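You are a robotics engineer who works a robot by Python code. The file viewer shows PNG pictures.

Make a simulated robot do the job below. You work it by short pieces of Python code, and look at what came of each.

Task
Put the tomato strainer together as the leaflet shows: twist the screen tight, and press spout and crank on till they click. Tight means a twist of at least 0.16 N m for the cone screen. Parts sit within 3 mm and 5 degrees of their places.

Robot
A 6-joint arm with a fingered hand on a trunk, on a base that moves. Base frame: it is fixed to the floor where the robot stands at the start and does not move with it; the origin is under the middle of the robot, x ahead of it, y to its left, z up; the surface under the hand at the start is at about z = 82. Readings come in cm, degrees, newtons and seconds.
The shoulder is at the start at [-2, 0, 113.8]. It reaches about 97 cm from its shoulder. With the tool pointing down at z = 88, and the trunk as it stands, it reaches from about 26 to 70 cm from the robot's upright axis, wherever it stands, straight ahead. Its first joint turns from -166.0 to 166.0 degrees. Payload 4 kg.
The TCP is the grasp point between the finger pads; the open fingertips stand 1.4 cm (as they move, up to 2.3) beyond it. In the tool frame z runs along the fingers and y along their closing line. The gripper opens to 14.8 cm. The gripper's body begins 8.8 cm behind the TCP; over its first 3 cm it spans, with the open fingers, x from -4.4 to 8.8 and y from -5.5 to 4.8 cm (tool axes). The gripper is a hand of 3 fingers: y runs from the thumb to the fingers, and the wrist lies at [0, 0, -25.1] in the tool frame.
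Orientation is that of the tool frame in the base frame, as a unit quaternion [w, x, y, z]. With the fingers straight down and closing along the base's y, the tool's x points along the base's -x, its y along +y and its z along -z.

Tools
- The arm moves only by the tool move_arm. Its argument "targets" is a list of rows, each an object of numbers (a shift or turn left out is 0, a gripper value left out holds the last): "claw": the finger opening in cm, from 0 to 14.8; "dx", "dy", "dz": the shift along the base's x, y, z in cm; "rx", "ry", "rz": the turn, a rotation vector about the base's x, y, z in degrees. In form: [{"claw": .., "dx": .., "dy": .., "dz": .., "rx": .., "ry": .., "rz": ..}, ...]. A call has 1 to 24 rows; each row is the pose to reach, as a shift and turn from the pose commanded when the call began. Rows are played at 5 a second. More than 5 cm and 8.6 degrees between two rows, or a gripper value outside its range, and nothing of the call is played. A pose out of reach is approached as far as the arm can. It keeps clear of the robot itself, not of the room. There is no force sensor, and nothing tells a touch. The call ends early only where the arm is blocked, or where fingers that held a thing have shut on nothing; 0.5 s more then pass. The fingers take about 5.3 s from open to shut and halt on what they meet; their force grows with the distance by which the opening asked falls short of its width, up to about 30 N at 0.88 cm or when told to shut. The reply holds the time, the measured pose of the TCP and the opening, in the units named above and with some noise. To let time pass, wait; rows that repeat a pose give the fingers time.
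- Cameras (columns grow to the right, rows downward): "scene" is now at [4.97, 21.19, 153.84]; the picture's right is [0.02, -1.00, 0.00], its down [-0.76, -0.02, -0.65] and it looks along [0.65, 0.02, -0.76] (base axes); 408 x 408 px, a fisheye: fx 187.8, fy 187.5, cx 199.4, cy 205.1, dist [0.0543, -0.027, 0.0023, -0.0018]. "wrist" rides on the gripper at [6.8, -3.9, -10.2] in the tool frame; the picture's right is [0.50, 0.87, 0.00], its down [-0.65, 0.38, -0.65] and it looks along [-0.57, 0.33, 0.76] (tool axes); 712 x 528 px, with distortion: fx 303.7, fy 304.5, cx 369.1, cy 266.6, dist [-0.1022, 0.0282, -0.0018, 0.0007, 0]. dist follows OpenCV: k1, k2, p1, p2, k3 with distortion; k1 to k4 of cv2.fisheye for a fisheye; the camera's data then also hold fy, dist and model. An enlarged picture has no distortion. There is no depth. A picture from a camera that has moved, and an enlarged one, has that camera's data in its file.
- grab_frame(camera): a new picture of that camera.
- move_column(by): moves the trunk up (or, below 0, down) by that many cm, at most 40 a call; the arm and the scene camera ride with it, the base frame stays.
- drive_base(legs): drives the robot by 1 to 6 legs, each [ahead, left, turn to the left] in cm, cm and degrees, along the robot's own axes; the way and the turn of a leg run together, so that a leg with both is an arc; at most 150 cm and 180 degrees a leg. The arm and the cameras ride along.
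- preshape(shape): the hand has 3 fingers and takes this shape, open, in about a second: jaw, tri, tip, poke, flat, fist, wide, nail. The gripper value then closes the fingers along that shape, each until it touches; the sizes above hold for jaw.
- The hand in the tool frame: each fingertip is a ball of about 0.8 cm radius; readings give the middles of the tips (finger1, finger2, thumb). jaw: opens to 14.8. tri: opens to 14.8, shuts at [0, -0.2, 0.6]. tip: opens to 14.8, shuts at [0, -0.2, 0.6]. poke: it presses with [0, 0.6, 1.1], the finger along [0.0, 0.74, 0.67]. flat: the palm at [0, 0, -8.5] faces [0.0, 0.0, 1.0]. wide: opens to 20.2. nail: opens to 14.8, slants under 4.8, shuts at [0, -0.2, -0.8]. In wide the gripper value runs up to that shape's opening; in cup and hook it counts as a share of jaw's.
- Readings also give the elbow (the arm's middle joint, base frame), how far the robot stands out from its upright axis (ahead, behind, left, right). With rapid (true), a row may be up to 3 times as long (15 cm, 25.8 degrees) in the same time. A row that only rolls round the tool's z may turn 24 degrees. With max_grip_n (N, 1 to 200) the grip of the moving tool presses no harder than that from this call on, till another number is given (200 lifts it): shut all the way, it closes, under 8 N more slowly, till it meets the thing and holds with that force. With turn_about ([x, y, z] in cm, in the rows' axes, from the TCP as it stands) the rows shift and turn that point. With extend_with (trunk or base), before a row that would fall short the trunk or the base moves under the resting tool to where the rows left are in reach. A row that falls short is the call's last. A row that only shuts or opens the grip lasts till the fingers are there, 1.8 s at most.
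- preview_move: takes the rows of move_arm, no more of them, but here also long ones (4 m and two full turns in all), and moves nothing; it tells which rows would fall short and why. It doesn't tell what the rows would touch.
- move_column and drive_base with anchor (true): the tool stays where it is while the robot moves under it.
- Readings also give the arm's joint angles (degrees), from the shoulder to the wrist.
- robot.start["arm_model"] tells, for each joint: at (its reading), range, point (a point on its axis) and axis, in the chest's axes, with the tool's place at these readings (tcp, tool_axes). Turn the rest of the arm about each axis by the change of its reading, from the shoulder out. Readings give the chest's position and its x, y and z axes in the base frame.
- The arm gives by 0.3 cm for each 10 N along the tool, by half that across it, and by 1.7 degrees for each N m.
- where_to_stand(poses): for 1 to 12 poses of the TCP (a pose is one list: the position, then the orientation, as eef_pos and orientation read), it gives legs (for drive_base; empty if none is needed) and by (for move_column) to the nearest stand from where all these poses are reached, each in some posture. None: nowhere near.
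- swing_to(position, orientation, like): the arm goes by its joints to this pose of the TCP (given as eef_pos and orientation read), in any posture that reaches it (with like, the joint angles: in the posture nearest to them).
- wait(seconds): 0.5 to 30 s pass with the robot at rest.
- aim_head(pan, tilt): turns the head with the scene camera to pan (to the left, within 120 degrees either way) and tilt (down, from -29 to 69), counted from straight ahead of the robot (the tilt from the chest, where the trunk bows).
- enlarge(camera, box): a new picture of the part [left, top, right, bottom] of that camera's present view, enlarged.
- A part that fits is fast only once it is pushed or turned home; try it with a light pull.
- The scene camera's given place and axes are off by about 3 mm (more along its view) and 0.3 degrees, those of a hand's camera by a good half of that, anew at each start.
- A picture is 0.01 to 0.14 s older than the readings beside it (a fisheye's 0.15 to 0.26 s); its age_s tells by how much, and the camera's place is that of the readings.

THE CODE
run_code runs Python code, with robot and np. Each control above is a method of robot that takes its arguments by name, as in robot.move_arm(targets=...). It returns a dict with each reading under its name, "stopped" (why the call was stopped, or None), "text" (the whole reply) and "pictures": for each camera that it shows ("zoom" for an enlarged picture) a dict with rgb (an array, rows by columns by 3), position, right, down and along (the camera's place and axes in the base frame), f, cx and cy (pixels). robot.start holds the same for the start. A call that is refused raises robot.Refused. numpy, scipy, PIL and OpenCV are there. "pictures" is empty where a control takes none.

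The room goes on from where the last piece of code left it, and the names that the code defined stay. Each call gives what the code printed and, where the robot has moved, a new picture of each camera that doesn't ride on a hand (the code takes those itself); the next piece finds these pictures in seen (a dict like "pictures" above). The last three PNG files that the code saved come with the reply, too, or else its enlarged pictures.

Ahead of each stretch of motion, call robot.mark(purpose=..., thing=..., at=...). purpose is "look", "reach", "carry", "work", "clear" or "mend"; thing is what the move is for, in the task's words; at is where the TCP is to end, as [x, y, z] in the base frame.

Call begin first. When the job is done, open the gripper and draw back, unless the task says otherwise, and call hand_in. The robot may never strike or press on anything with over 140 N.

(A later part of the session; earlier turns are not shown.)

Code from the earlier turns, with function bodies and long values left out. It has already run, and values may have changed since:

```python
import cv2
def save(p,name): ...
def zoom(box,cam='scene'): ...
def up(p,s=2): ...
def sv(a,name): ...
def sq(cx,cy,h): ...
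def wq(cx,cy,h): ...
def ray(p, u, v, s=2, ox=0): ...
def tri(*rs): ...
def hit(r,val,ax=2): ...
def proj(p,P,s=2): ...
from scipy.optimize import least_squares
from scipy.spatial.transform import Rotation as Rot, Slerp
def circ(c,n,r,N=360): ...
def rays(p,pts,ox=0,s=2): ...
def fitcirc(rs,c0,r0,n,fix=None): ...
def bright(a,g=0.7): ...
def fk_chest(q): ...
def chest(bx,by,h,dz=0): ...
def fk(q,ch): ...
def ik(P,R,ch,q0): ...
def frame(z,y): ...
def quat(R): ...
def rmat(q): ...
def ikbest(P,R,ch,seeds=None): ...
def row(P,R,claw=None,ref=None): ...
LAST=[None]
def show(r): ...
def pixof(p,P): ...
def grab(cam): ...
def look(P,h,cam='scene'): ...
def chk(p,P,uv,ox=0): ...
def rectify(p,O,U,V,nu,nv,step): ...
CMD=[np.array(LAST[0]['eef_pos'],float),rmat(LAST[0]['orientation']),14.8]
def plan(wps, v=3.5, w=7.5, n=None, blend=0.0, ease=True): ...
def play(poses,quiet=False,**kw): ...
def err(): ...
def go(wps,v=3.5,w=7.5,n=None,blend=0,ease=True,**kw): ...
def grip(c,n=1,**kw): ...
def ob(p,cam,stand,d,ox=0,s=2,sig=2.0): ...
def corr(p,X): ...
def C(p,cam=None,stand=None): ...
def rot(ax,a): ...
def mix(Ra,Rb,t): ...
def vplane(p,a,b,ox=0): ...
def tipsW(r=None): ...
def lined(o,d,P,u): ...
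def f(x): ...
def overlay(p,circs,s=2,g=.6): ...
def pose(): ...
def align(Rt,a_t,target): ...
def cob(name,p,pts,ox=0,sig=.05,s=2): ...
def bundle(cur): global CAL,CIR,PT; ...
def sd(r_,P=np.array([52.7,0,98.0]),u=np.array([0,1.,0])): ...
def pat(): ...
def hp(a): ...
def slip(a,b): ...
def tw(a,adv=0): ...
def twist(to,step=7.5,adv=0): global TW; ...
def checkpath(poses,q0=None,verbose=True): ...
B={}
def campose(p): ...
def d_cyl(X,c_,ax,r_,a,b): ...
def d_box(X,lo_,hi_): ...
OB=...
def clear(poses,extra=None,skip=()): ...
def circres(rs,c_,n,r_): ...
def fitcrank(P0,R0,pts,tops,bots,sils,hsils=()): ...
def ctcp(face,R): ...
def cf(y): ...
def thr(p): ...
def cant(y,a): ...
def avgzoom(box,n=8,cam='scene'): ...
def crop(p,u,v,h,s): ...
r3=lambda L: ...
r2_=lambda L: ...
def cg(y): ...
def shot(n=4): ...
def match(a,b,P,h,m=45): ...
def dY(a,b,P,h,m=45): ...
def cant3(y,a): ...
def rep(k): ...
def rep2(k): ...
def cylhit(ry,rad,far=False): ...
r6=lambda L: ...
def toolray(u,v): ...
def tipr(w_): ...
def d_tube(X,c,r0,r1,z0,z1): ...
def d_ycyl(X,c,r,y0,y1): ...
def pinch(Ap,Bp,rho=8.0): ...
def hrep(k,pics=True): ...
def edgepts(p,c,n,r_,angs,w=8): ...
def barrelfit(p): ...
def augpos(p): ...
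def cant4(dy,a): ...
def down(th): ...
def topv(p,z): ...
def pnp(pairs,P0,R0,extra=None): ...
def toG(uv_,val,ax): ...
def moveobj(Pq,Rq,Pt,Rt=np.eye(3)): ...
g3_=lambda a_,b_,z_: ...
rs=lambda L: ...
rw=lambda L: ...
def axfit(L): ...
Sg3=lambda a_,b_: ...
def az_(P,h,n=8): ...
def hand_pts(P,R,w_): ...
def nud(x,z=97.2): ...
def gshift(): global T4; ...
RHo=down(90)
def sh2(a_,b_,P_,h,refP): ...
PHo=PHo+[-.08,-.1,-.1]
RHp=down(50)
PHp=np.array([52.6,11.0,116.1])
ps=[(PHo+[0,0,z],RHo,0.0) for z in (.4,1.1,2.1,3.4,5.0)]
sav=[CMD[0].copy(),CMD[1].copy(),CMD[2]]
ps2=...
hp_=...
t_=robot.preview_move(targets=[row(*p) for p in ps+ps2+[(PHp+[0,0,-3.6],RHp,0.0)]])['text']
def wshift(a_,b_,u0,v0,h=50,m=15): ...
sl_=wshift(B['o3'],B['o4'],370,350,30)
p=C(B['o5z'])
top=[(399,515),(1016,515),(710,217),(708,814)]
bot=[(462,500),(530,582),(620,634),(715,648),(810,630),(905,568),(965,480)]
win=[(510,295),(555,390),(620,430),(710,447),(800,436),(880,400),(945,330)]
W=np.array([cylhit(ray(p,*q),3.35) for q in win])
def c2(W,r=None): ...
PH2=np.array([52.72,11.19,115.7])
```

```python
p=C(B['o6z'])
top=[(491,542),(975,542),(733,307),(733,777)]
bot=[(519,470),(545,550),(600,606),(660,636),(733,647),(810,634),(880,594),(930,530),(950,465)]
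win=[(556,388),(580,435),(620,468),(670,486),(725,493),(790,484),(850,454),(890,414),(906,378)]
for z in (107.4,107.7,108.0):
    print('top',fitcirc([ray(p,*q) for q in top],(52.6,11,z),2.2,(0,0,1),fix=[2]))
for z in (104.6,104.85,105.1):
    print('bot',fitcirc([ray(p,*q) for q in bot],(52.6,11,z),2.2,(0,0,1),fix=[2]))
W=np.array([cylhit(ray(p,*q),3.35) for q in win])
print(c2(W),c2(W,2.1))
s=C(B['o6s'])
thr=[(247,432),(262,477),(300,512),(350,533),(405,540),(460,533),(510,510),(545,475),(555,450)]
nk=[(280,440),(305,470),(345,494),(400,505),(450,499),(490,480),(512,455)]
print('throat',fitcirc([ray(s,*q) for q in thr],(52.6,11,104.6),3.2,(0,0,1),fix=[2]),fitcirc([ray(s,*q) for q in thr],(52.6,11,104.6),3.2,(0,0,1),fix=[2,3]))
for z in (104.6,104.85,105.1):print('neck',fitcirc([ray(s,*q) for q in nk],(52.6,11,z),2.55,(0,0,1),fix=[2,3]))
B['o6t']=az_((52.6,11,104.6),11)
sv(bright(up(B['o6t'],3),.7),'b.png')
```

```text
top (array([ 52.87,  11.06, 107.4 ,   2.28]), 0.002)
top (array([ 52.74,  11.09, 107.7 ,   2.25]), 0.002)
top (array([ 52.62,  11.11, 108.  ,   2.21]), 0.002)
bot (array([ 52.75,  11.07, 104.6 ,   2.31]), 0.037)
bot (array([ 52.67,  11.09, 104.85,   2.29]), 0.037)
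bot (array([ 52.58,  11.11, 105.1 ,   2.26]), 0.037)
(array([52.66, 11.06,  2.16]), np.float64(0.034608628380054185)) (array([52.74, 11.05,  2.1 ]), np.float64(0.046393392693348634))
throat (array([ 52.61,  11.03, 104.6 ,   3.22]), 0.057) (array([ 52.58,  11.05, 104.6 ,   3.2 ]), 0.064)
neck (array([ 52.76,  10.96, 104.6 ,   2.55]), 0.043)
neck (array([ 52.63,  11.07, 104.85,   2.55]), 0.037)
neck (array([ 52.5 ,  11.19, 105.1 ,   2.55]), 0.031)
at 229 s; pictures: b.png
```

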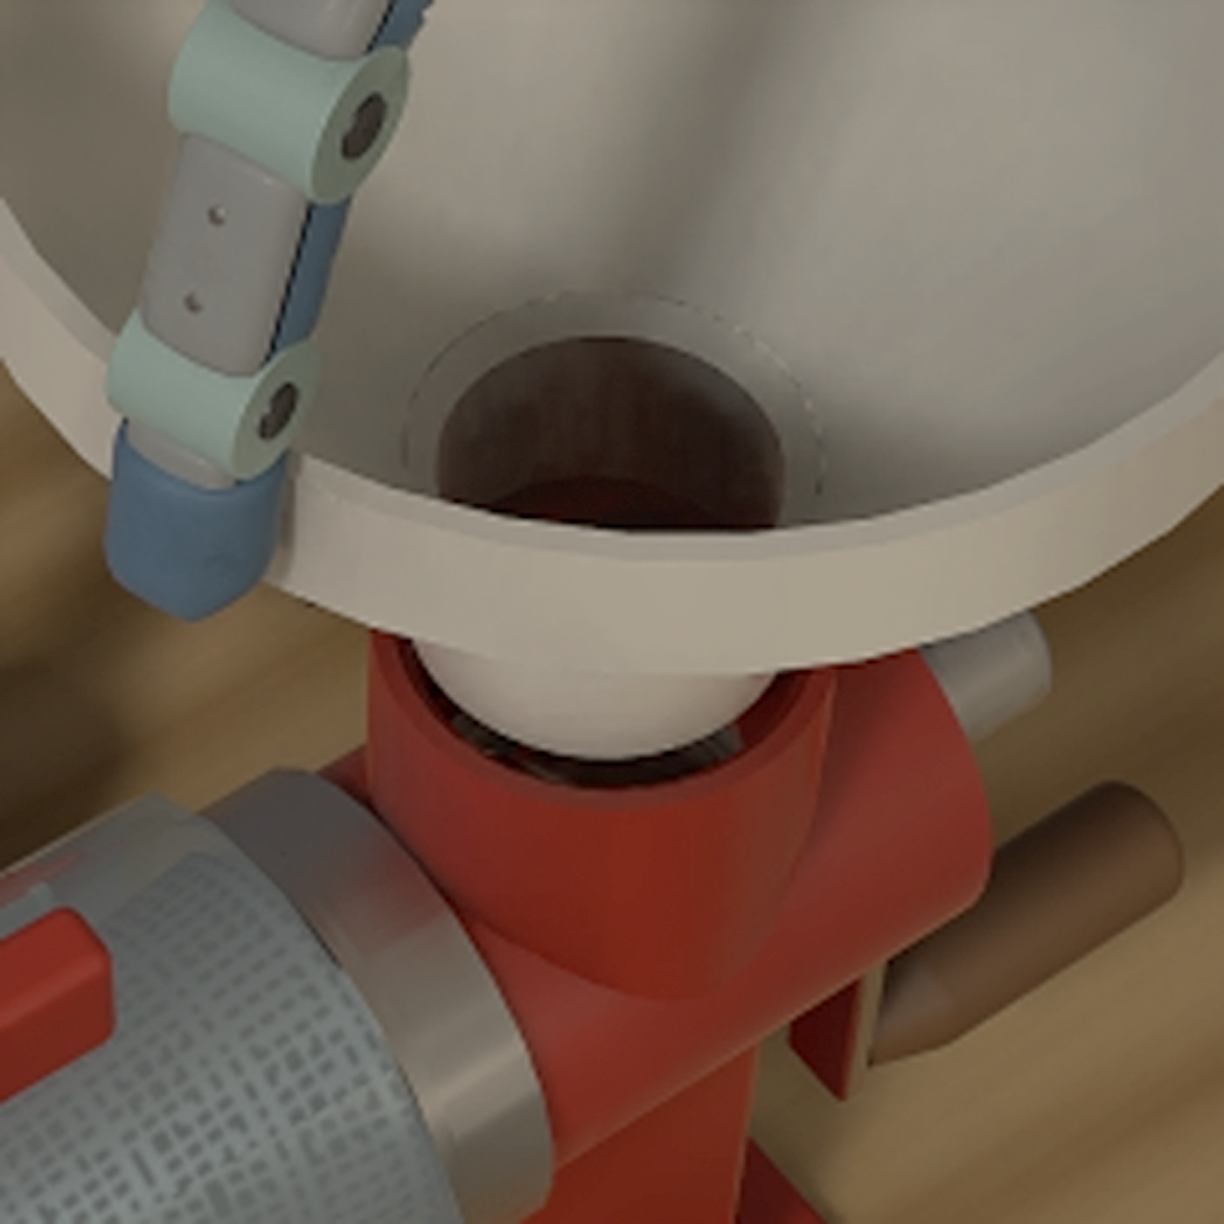

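```python
pw=grab('wrist');uu,vv=pixof(pw,(52.7,11.1,107.7))[0]
HB=[uu-101,vv-75,uu+101,vv+75]
B['h0']=C(zoom(HB,'wrist'))
r=play([(np.array([52.71,11.16,z]),RHp,0) for z in (115.5,115.25,114.95,114.6)])
B['h1']=C(zoom(HB,'wrist'));B['h1s']=C(look((52.6,11,104.6),18))
sv(np.hstack([bright(B['h0']['rgb'],.6),bright(B['h1']['rgb'],.6)]),'a.png');sv(bright(up(B['h1s'],2),.7),'b.png')
```

```text
t 230.1 stopped None pos [52.74, 11.14, 114.47] q [-0.002, 0.344, 0.939, 0.001] w 16.83 
 tips [[7.67, 4.56, 0.04], [-7.84, 4.48, 0.03], [-0.01, -9.09, -0.01]] J [14.3, -10.7, 0.0, 120.3, 1.8, 63.9, -64.7] base [22.01, 18.91, -0.1] trunk [-28.7, 3.0]
 err [ 0.03 -0.02 -0.13] [ 0.19  0.18 -0.24]
at 230 s; pictures: scene, a.png, b.png
```

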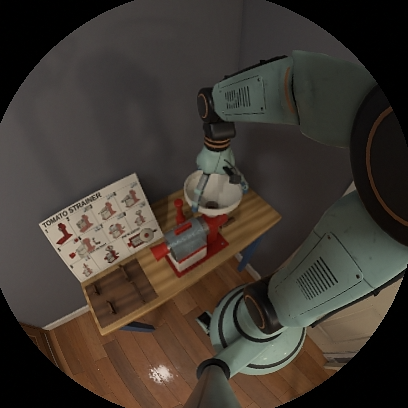

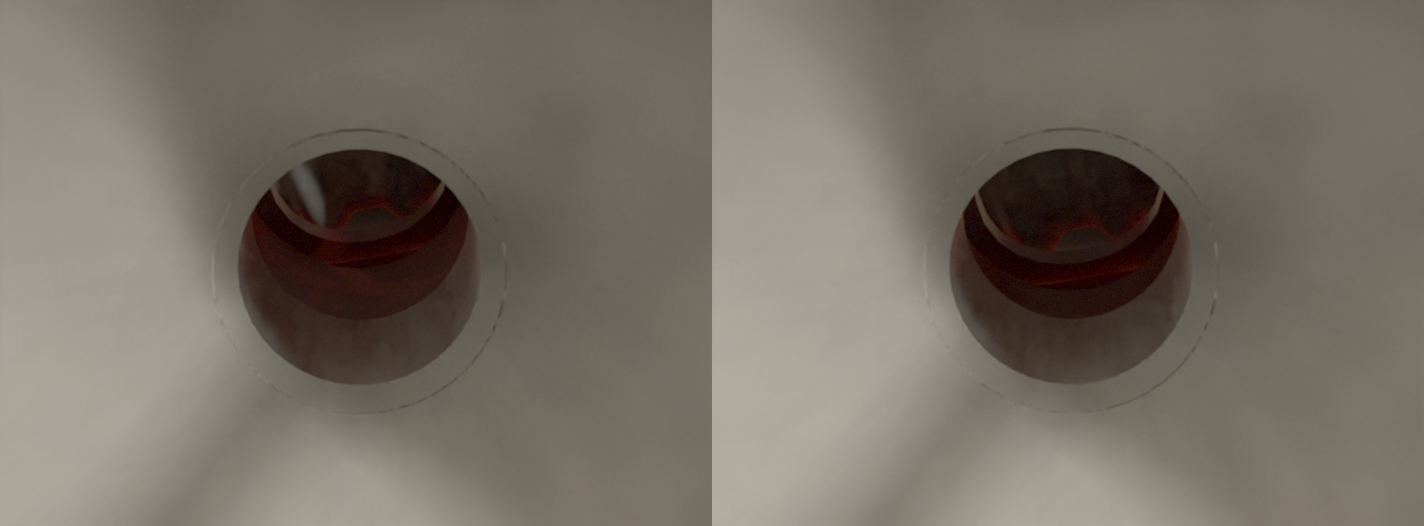

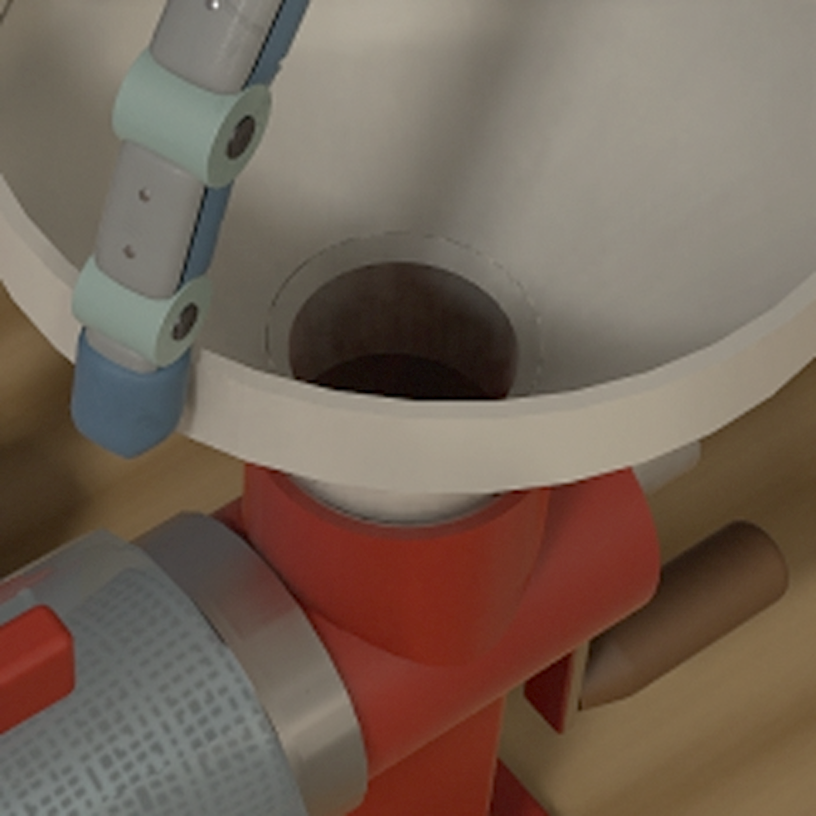

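```python
r=play([(np.array([52.70,11.15,z]),RHp,0) for z in (114.2,113.7,113.3,113.05,112.9)])
B['h2']=C(zoom(HB,'wrist'));B['h2s']=C(look((52.6,11,106),30))
sv(np.hstack([bright(B['h0']['rgb'],.6),bright(B['h2']['rgb'],.6)]),'a.png');sv(bright(up(B['h2s'],2),.7),'b.png')
```

```text
t 231.5 stopped None pos [52.76, 11.09, 112.89] q [-0.002, 0.344, 0.939, 0.001] w 16.83 
 tips [[7.82, 4.47, 0.12], [-7.84, 4.48, 0.03], [-0.01, -9.09, -0.01]] J [14.2, -9.7, 0.0, 122.3, 1.8, 61.0, -64.7] base [22.01, 18.91, -0.1] trunk [-28.7, 3.0]
 err [ 0.06 -0.06 -0.01] [ 0.19  0.18 -0.24]
at 231 s; pictures: scene, a.png, b.png
```

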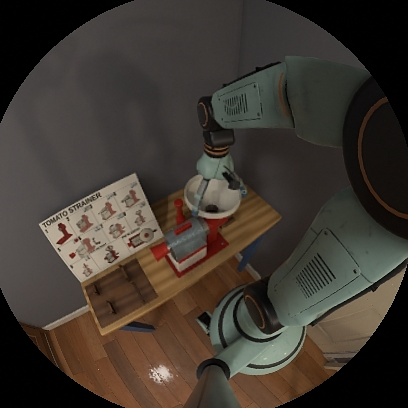

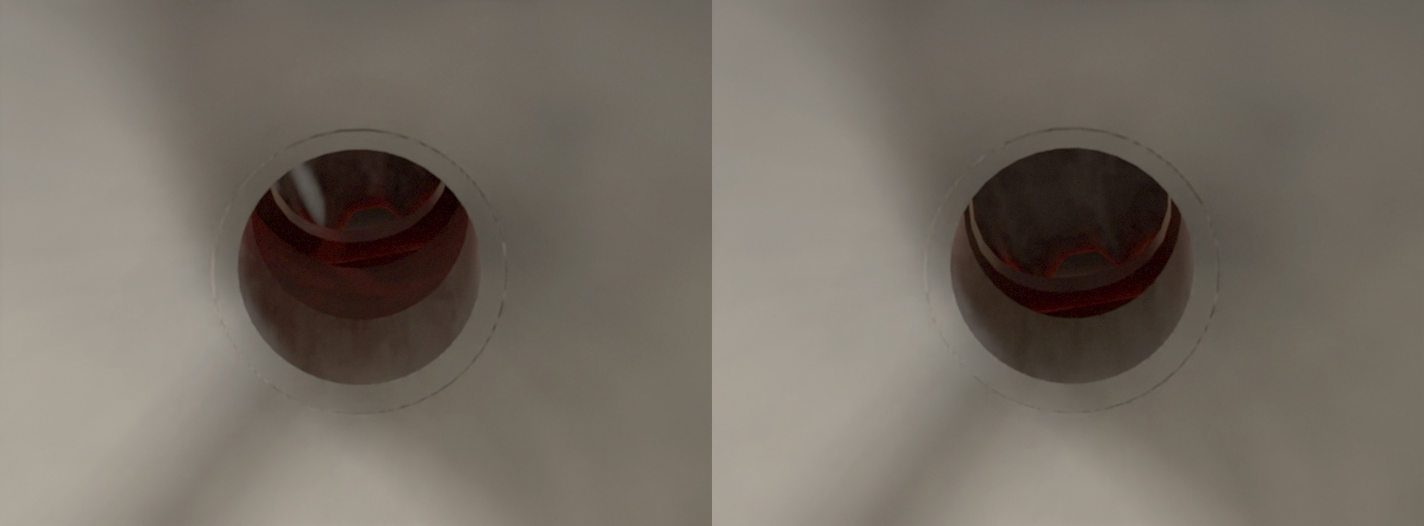

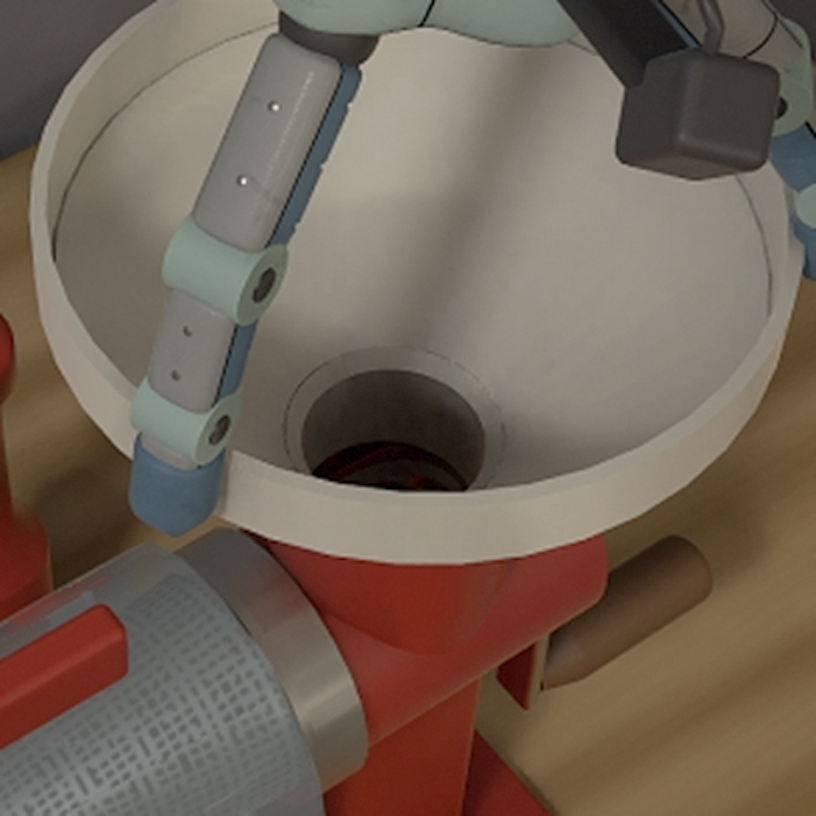

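```python
r=play([(np.array([52.70,11.14,z]),RHp,0) for z in (112.7,112.5,112.35)])
B['h3']=C(zoom(HB,'wrist'));B['h3s']=C(look((52.6,11,106),30))
sv(np.hstack([bright(B['h2']['rgb'],.6),bright(B['h3']['rgb'],.6)]),'a.png');sv(bright(up(B['h3s'],2),.7),'b.png')
def mpx(a,b,uu,vv,h,m=25):
    ga,gb=[cv2.GaussianBlur(np.sqrt(x['rgb'].astype(np.float32)),(0,0),.8) for x in (a,b)]
    hx,hy=h if hasattr(h,'__len__') else (h,h)
    t=ga[vv-hy:vv+hy+1,uu-hx:uu+hx+1];x0=max(uu-hx-m,0);y0=max(vv-hy-m,0)
    s=cv2.matchTemplate(gb[y0:vv+hy+m+1,x0:uu+hx+m+1],t,cv2.TM_CCOEFF_NORMED)
    j,i=np.unravel_index(np.argmax(s[1:-1,1:-1]),s[1:-1,1:-1].shape);j+=1;i+=1
    pk=lambda l,c,r:(l-r)/(2*(l-2*c+r))
    return np.array([x0+i+pk(*s[j,i-1:i+2])-(uu-hx),y0+j+pk(*s[j-1:j+2,i])-(vv-hy)]),round(float(s[j,i]),3)
for k in ('h1','h2','h3'): print(k,mpx(B['h0'],B[k],360,150,(70,14),12))
```

```text
t 232.6 stopped None pos [52.63, 11.03, 112.61] q [0.001, 0.344, 0.939, -0.002] w 16.91 
 tips [[7.75, 4.41, 0.09], [-7.84, 4.48, 0.03], [-0.01, -9.09, -0.01]] J [14.1, -9.7, 0.0, 122.6, 1.7, 60.5, -64.5] base [22.01, 18.9, -0.1] trunk [-28.7, 3.0]
 err [-0.07 -0.11  0.26] [-0.25 -0.03 -0.24]
h1 (array([-0.83, -1.06]), 0.992)
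h2 (array([-0.14, -1.57]), 0.989)
h3 (array([-0.51,  0.58]), 0.989)
at 233 s; pictures: scene, a.png, b.png
```

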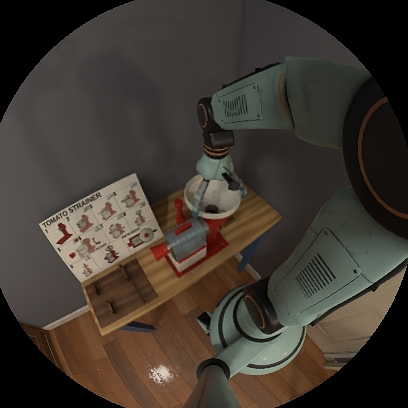

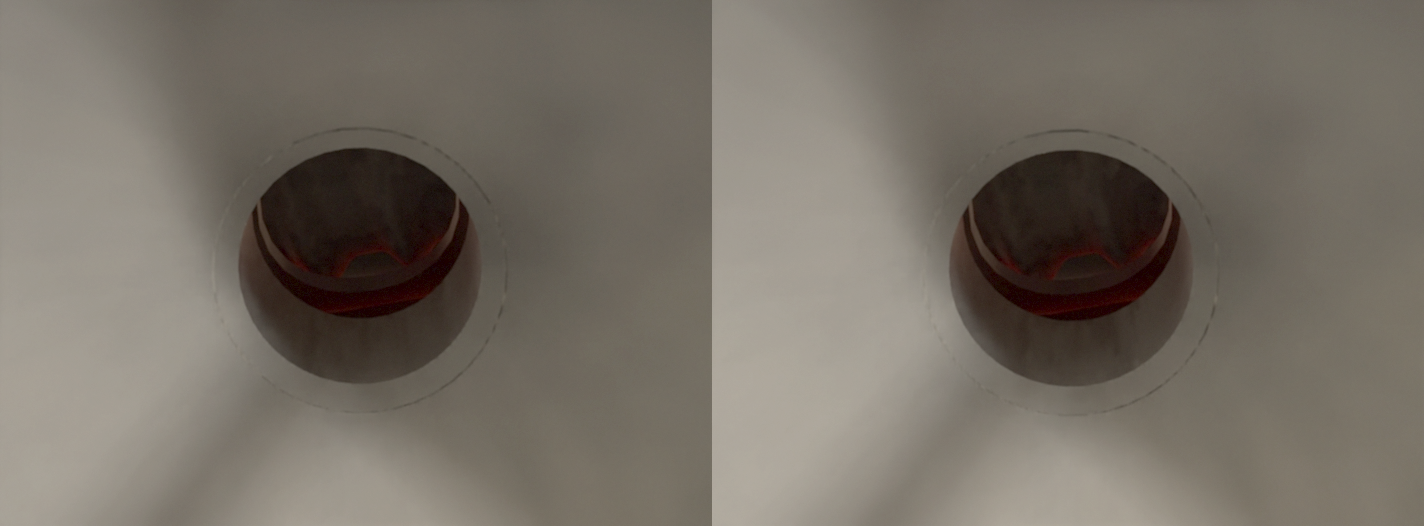

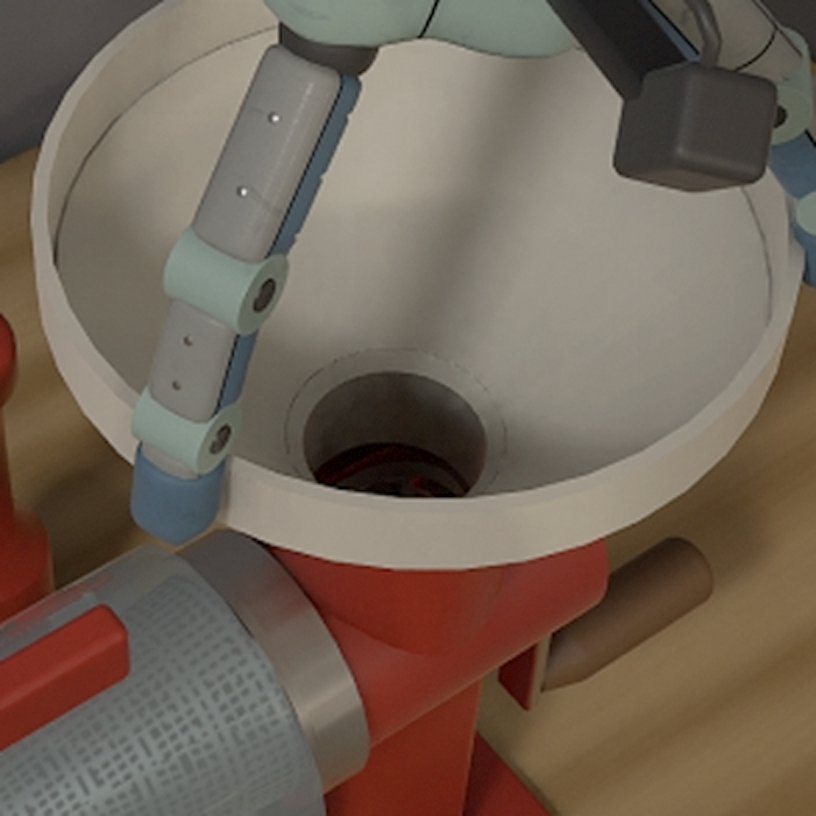

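```python
print(list(OB))
print(LAST[0]['text'])
s=C(look((62,15,100),45));B['pl0']=s
sv(bright(up(s,2),.7),'b.png')
w=C(grab('wrist'));sv(bright(up(w,2),.7),'a.png')
```

```text
['spout', 'barrel', 'throat', 'tub', 'plunger', 'hopper', 'guard', 'wallR', 'wallB', 'prongs', 'leaf', 'hub', 'carm', 'chandle']
t: 232.6
eef_pos: [52.63, 11.03, 112.61]
orientation: [0.001, 0.344, 0.939, -0.002]
gripper_width: 16.91
shape: wide
fingertips: [[7.75, 4.41, 0.09], [-7.84, 4.48, 0.03], [-0.01, -9.09, -0.01]]
joint angles: [14.1, -9.7, 0.0, 122.6, 1.7, 60.5, -64.5]
elbow: [21.87, 19.05, 151.46]
joints allow a turn about the tool's z of: [230.0, -100.0]
trunk travel left (down, up): [-28.7, 3.0]
robot x, y, heading: [22.01, 18.9, -0.1]
stands out: [40.8, 26.9, 35.7, 26.0]
chest position: [16.83, 18.53, 114.23]
chest axes: [[0.993, 0.0013, -0.1179], [-0.0014, 1.0, -0.0001], [0.1179, 0.0003, 0.993]]
head pan, tilt: [-35.0, 51.9]
at 233 s; pictures: b.png, a.png
```

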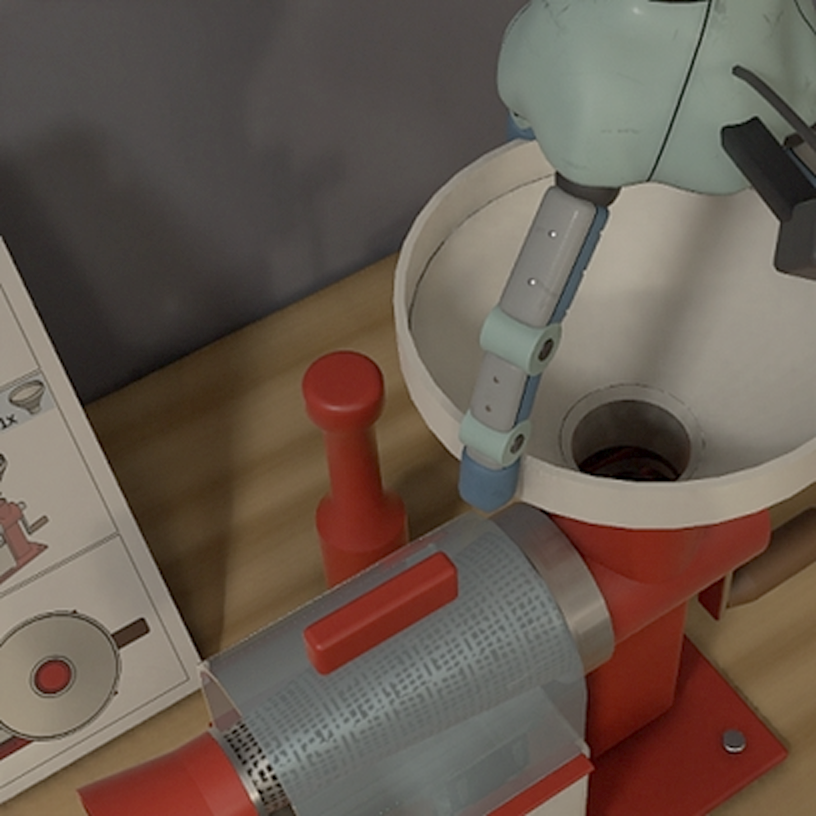

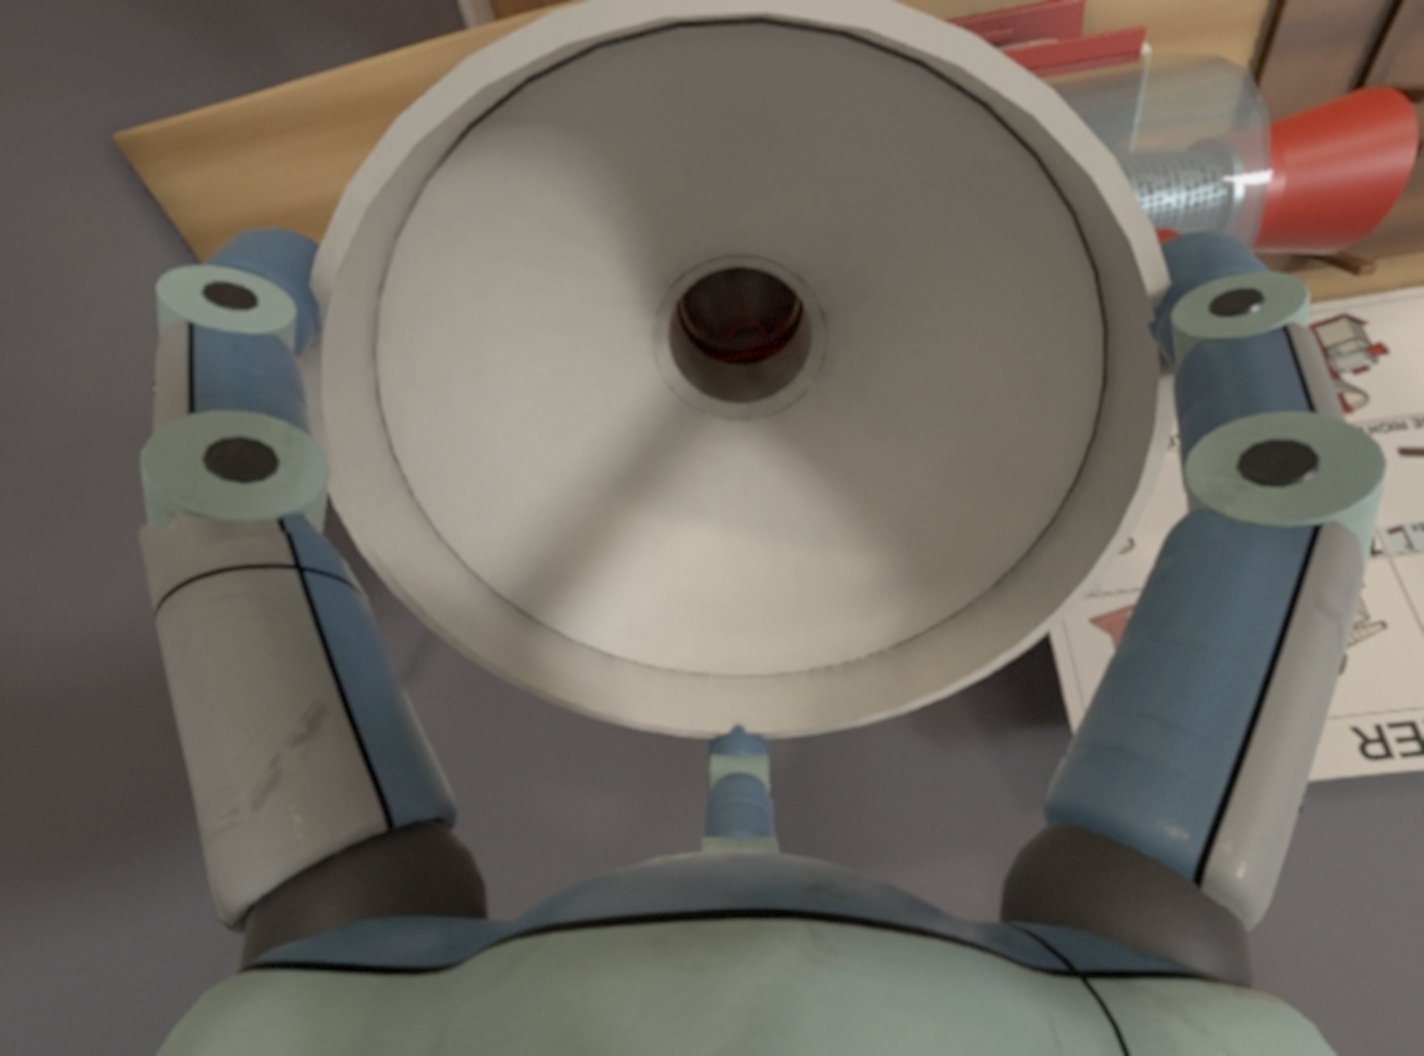

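```python
s=B['pl0']
print('knob top',fitcirc([ray(s,*q) for q in [(308,378),(380,380),(344,353),(344,406)]],(65.6,16.45,99.35),1.5,(0,0,1),fix=[2]))
rim=[(394,300),(410,235),(450,180),(500,146),(403,350),(440,412),(560,490),(640,500),(720,494),(790,467)]
print('rim',fitcirc([ray(s,*q) for q in rim],(52.6,11,113.7),8.5,(0,0,1),fix=[3]),fitcirc([ray(s,*q) for q in rim],(52.6,11,113.7),8.5,(0,0,1),fix=[0,1]))
def d_hop(X):
    rr=np.hypot(X[:,0]-52.62,X[:,1]-11.0);Q=np.c_[rr,X[:,2]];out=[]
    for a,b in (((2.6,104.7),(8.3,111.9)),((8.3,111.9),(8.3,113.7))):
        a=np.array(a);b=np.array(b);t=np.clip((Q-a)@(b-a)/((b-a)@(b-a)),0,1);out.append(np.linalg.norm(Q-a-t[:,None]*(b-a),axis=1)-.25)
    return np.minimum(*out)
OB['hopper']=d_hop
for tl in (0,6):
    RP=Rot.from_rotvec(np.radians(tl)*np.array([-np.sin(np.radians(22.7)),np.cos(np.radians(22.7)),0])).as_matrix()@down(-37)
    wps=[((52.7,11.1,118),RHp),((65.6,16.45,118),RP),((65.6,16.45,98.9),RP),((65.6,16.45,125),RP),((63.5,15.5,132),RP),((57,13,132),RP),((52.6,11,126),RP),((52.6,11,117.3),RP)]
    r=robot.preview_move(targets=[row(np.array(P),R) for P,R in wps]);print(tl,r['text'])
    checkpath([(np.array(P),R,5) for P,R in wps],verbose=1)
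```

```text
knob top (array([65.66, 16.39, 99.35,  1.54]), 0.039)
rim (array([ 52.33,  11.23, 113.8 ,   8.5 ]), 0.17) (array([ 52.6 ,  11.  , 113.4 ,   8.58]), 0.172)
0 every row is in reach
fingertips at the last pose, as now bent (base frame): [[60.9, 14.5, 117.1], [51.5, 1.9, 117.2], [45.4, 16.4, 117.2]]
0 [ 52.7  11.1 118. ] q [ 14. -12. 116.   2.  70. -65.] e 0.0 wrist [ 52.7  11.1 143.1] cam [ 44.4  12.6 128.7]
1 [ 65.6   16.45 118.  ] q [ 3.  6. 95.  0. 73. 34.] e 0.0 wrist [ 65.6  16.5 143.1] cam [ 66.6  24.8 128.7]
2 [65.6  16.45 98.9 ] q [  3.  18. 111.   0.  44.  34.] e 0.0 wrist [ 65.6  16.5 124. ] cam [ 66.6  24.8 109.6]
3 [ 65.6   16.45 125.  ] q [ 3.  5. 85.  0. 84. 34.] e 0.0 wrist [ 65.6  16.5 150.1] cam [ 66.6  24.8 135.7]
4 [ 63.5  15.5 132. ] q [ 5.  2. 76.  1. 95. 33.] e 0.0 wrist [ 63.5  15.5 157.1] cam [ 64.5  23.9 142.7]
5 [ 57  13 132] q [10. -7. 88.  1. 93. 27.] e 0.0 wrist [ 57.   13.  157.1] cam [ 58.   21.4 142.7]
6 [ 52.6  11.  126. ] q [ 15. -14. 104.   2.  83.  22.] e 0.0 wrist [ 52.6  11.  151.1] cam [ 53.6  19.4 136.7]
7 [ 52.6  11.  117.3] q [ 15. -12. 117.   2.  69.  22.] e 0.0 wrist [ 52.6  11.  142.4] cam [ 53.6  19.4 128. ]
6 every row is in reach
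fingertips at the last pose, as now bent (base frame): [[60.8, 14.5, 116.2], [51.5, 2.0, 117.7], [45.4, 16.5, 117.7]]
0 [ 52.7  11.1 118. ] q [ 14. -12. 116.   2.  70. -65.] e 0.0 wrist [ 52.7  11.1 143.1] cam [ 44.4  12.6 128.7]
1 [ 65.6   16.45 118.  ] q [ 1.  9. 90. -2. 79. 36.] e 0.0 wrist [ 68.   17.5 142.9] cam [ 67.6  25.2 128.2]
2 [65.6  16.45 98.9 ] q [  1.  21. 106.  -3.  51.  38.] e 0.0 wrist [ 68.   17.5 123.8] cam [ 67.6  25.2 109.1]
3 [ 65.6   16.45 125.  ] q [ 1.  8. 80. -2. 91. 36.] e 0.0 wrist [ 68.   17.5 149.9] cam [ 67.6  25.2 135.2]
4 [ 63.5  15.5 132. ] q [  3.   6.  71.  -2. 102.  34.] e 0.0 wrist [ 65.9  16.5 156.9] cam [ 65.5  24.3 142.2]
5 [ 57  13 132] q [ 8. -4. 84. -2. 99. 29.] e 0.0 wrist [ 59.4  14.  156.9] cam [ 59.   21.8 142.2]
6 [ 52.6  11.  126. ] q [ 12. -11. 101.  -2.  88.  25.] e 0.0 wrist [ 55.   12.  150.9] cam [ 54.6  19.8 136.2]
7 [ 52.6  11.  117.3] q [ 12.  -9. 114.  -2.  73.  26.] e 0.0 wrist [ 55.   12.  142.2] cam [ 54.6  19.8 127.5]
at 233 s; pictures: scene
```

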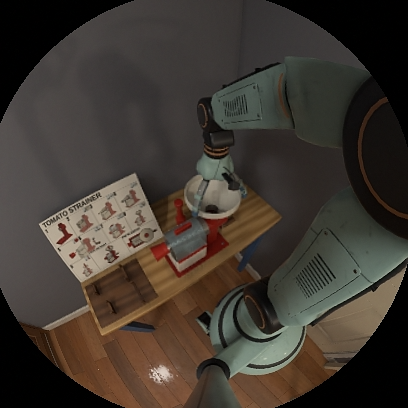

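```python
robot.mark(purpose='clear',thing='hopper',at=[52.7,11.1,118.5])
P_=np.array([52.70,11.14,112.65])
r=play([(P_,RHp,17.6),(P_,RHp,19.4)])
rr=[np.hypot(*t[:2]) for t in r['fingertips']];print(rr)
if min(rr)>9.7:
    r=go([((52.7,11.14,118.5),RHp)],v=2)
B['h4s']=C(look((52.6,11,108),32));B['h4w']=C(grab('wrist'))
sv(bright(up(B['h4s'],2),.7),'b.png');sv(bright(up(B['h4w'],2),.7),'a.png')
```

```text
t 233.6 stopped None pos [52.84, 11.07, 112.52] q [-0.001, 0.344, 0.939, -0.001] w 19.37 
 tips [[9.12, 5.29, -0.95], [-9.12, 5.21, -0.88], [-0.01, -10.53, -1.08]] J [14.3, -9.5, 0.0, 122.5, 1.9, 60.5, -64.8] base [22.01, 18.91, -0.1] trunk [-28.7, 3.0]
 err [ 0.14 -0.07 -0.13] [-0.07  0.15 -0.24]
[np.float64(10.543173146638539), np.float64(10.503261398251496), np.float64(10.53000474833701)]
t 234.8 stopped None pos [52.67, 11.09, 118.55] q [-0.001, 0.344, 0.939, -0.001] w 19.54 
 tips [[9.12, 5.29, -0.95], [-9.11, 5.28, -0.93], [-0.01, -10.53, -1.08]] J [14.6, -12.5, 0.0, 115.3, 1.8, 70.7, -64.8] base [22.01, 18.91, -0.1] trunk [-28.7, 3.0]
 err [-0.03 -0.05  0.05] [-0.07  0.15 -0.24]
at 235 s; pictures: scene, b.png, a.png
```

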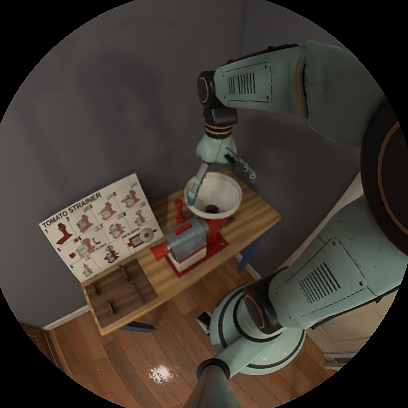

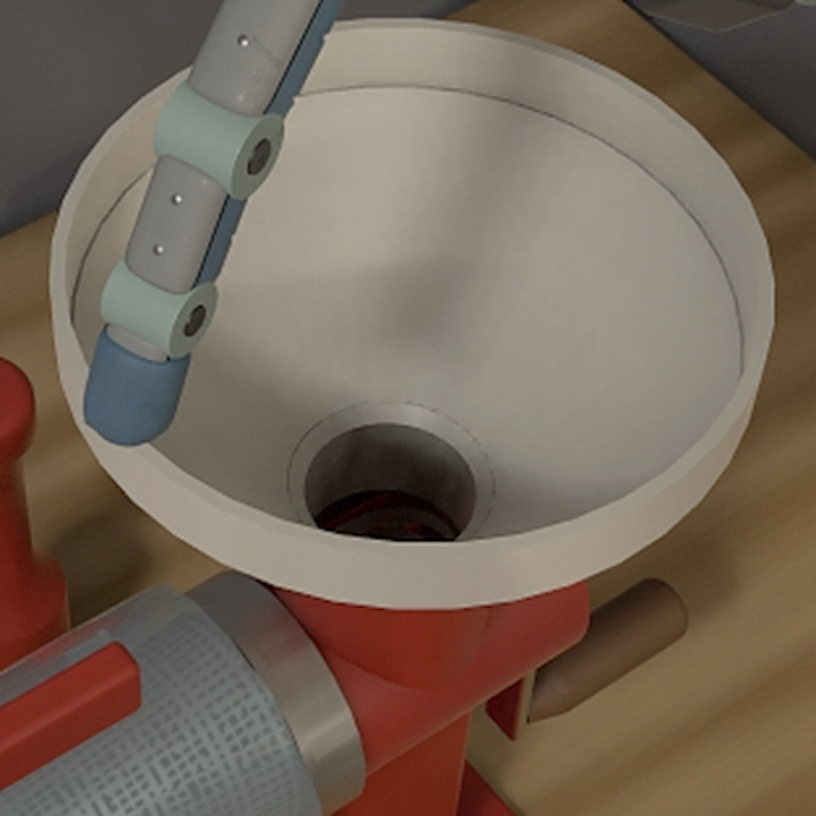

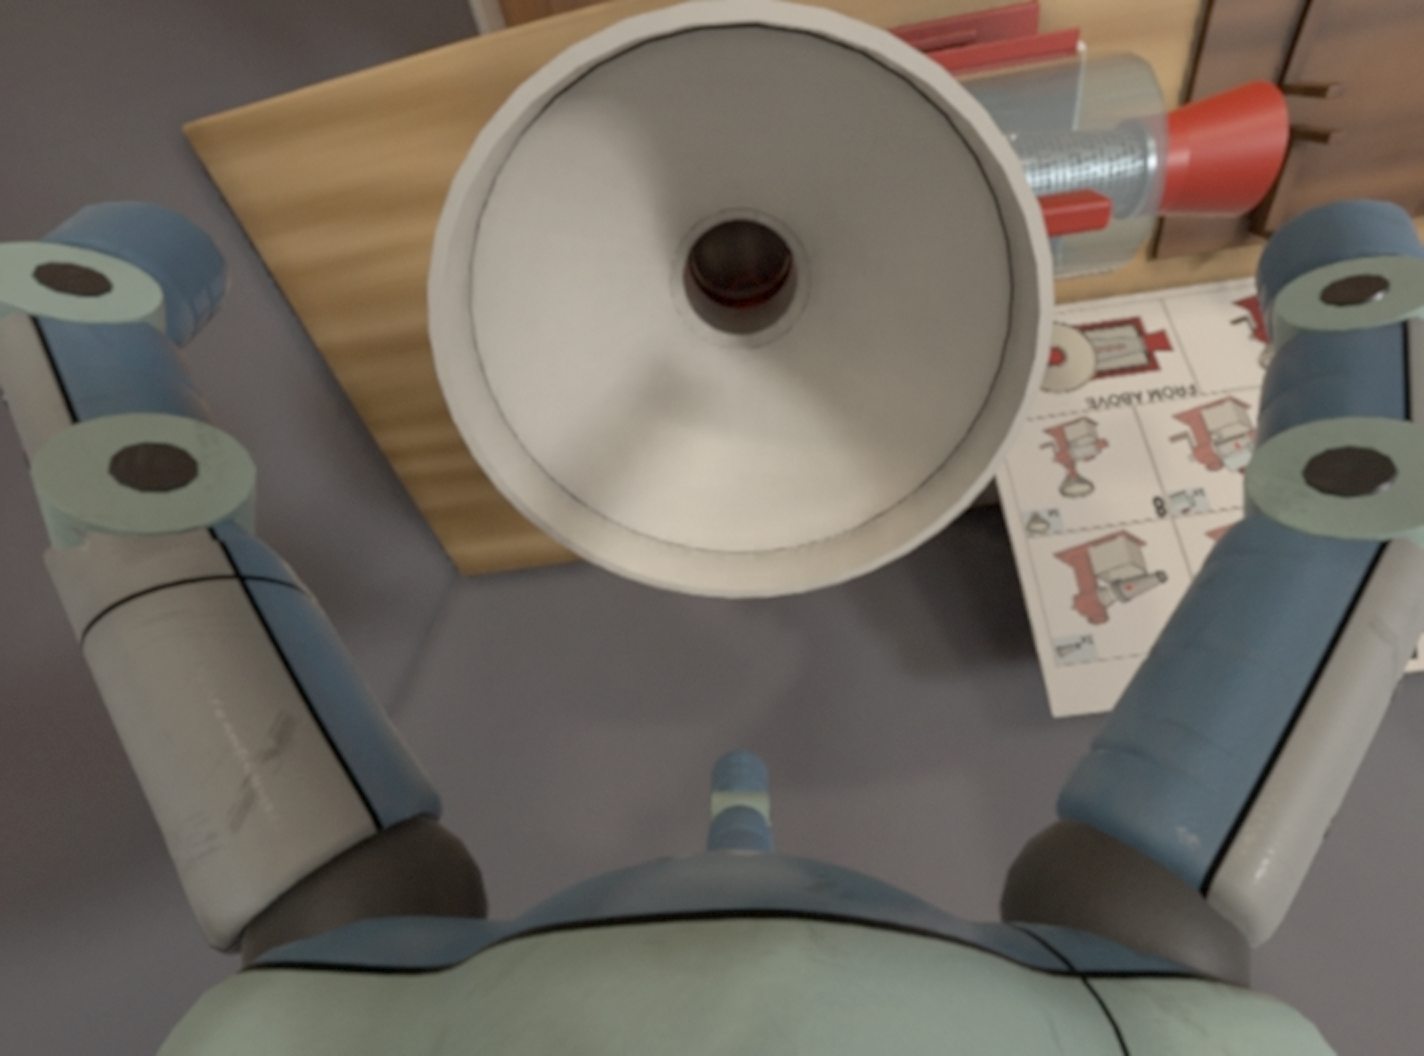

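```python
s=B['h4s'];w=B['h4w']
def fitcircT(rs,c0,r0):
    def f(x):
        n=np.array([x[4],x[5],1.]);n/=np.linalg.norm(n);res=[]
        for o,d in rs:
            P=o+d*((x[:3]-o)@n)/(d@n);v=P-x[:3];L=np.linalg.norm(v);v/=L
            t=np.cross(n,v);m=np.cross(t,d);m/=np.linalg.norm(m);res.append((L-x[3])*abs(m@v))
        return res
    q=least_squares(f,list(c0)+[r0,0,0]);return q.x[:4],np.degrees(q.x[4:]),round(float(np.abs(q.fun).max()),3)
rs=[ray(s,*q) for q in [(50,270),(80,170),(140,100),(420,18),(540,38),(650,92),(735,175),(774,290),(735,410),(650,490),(540,540),(420,551),(300,535),(200,485)]]
rw=[ray(w,*q) for q in [(428,305),(450,190),(520,85),(620,20),(860,18),(960,85),(1030,190),(1054,305),(1020,435),(930,540),(745,598),(560,545),(462,435)]]
print('rim',fitcircT(rs+rw,(52.6,11,113.7),8.5))
rs=[ray(s,*q) for q in [(304,487),(330,442),(390,423),(450,443),(476,490)]]
rw=[ray(w,*q) for q in [(684,277),(797,277),(740,219),(740,335)]]
print('hole',fitcirc(rs+rw,(52.6,11,104.8),2.2,(0,0,1)))
L0=LAST[0];LAST[0]=dict(L0,shape='jaw')
RP=Rot.from_rotvec(np.radians(3)*np.array([-np.sin(np.radians(22.7)),np.cos(np.radians(22.7)),0])).as_matrix()@down(-37)
c0=CMD[2];CMD[2]=14.8
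pp=plan([((66.2,16.7,118),mix(RHp,RP,.8) if False else down(-20),8.0),((66.0,16.6,104.5),RP,5.6)],blend=3)
print(len(pp));clear(pp)
for R_ in (RP,down(-37)):
    clear([(np.array([65.63,16.42,z]),R_,5.6) for z in np.arange(110,98.5,-.5)])
CMD[2]=c0;LAST[0]=L0
for q in pp: print(q[0],round(q[2],1))
```

```text
rim (array([ 52.63,  10.99, 113.74,   8.42]), array([ 0.25, -0.06]), 0.099)
hole (array([ 52.68,  10.94, 104.52,   2.27]), 0.054)
17
{'plunger': (3.9, 16), 'hopper': (1.3, 11)}
{'spout': (5.2, 22), 'barrel': (5.7, 22), 'plunger': (0.6, 22), 'hopper': (1.9, 21), 'guard': (3.4, 22)}
{'spout': (5.1, 22), 'barrel': (5.6, 22), 'plunger': (0.6, 22), 'hopper': (1.2, 18), 'guard': (3.3, 22)}
[ 53.27  11.38 118.48] 14.5
[ 54.41  11.85 118.44] 13.9
[ 55.55  12.32 118.39] 13.4
[ 56.7   12.79 118.35] 12.8
[ 57.84  13.26 118.31] 12.2
[ 58.98  13.73 118.27] 11.6
[ 60.12  14.2  118.23] 11.1
[ 61.26  14.67 118.18] 10.5
[ 62.4   15.14 118.14] 9.9
[ 63.45  15.57 117.85] 9.3
[ 64.33  15.93 117.09] 8.8
[ 65.02  16.21 115.83] 8.2
[ 65.53  16.42 114.11] 7.6
[ 66.01  16.61 112.29] 7.0
[ 66.07  16.64 109.35] 6.5
[ 66.02  16.61 106.12] 5.9
[ 66.   16.6 104.5] 5.6
at 235 s; pictures: none, as the robot has not moved
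```

```python
robot.mark(purpose='reach',thing='plunger',at=[65.6,16.4,98.9])
r=robot.preshape(shape='jaw');LAST[0]=r;CMD[2]=14.8;show(r)
pp=plan([((67.0,17.0,118.2),down(-33),7.2),((66.0,16.6,104.0),RP,5.6)],blend=2.2)
print(len(pp));clear(pp)
r=play(pp)
B['p1w']=C(look((65.6,16.45,96),110,'wrist'));B['p1s']=C(look((65.0,16.45,103),45))
sv(bright(up(B['p1w'],2),.7),'a.png');sv(bright(up(B['p1s'],2),.7),'b.png')
```

```text
t 235.7 stopped None pos [52.68, 11.09, 118.51] q [-0.002, 0.344, 0.939, -0.001] w 14.76 
 tips [[7.17, 4.15, 0.5], [-7.31, 4.22, 0.5], [-0.04, -8.15, 0.59]] J [14.6, -12.5, 0.0, 115.3, 1.8, 70.6, -64.8] base [22.01, 18.91, -0.1] trunk [-28.7, 3.0]
18
{'plunger': (3.4, 17), 'hopper': (2.9, 17)}
t 239.7 stopped None pos [66.03, 16.65, 104.1] q [0.0, 0.895, 0.446, -0.023] w 5.25 
 tips [[3.07, 1.74, 0.6], [-2.93, 1.58, 0.57], [-0.01, -3.49, 0.66]] J [2.0, 15.4, 0.0, 105.4, -1.3, 54.9, 35.8] base [22.01, 18.91, -0.1] trunk [-28.7, 3.0]
 err [0.03 0.05 0.1 ] [-0.02 -0.41 -0.02]
at 240 s; pictures: scene, a.png, b.png
```

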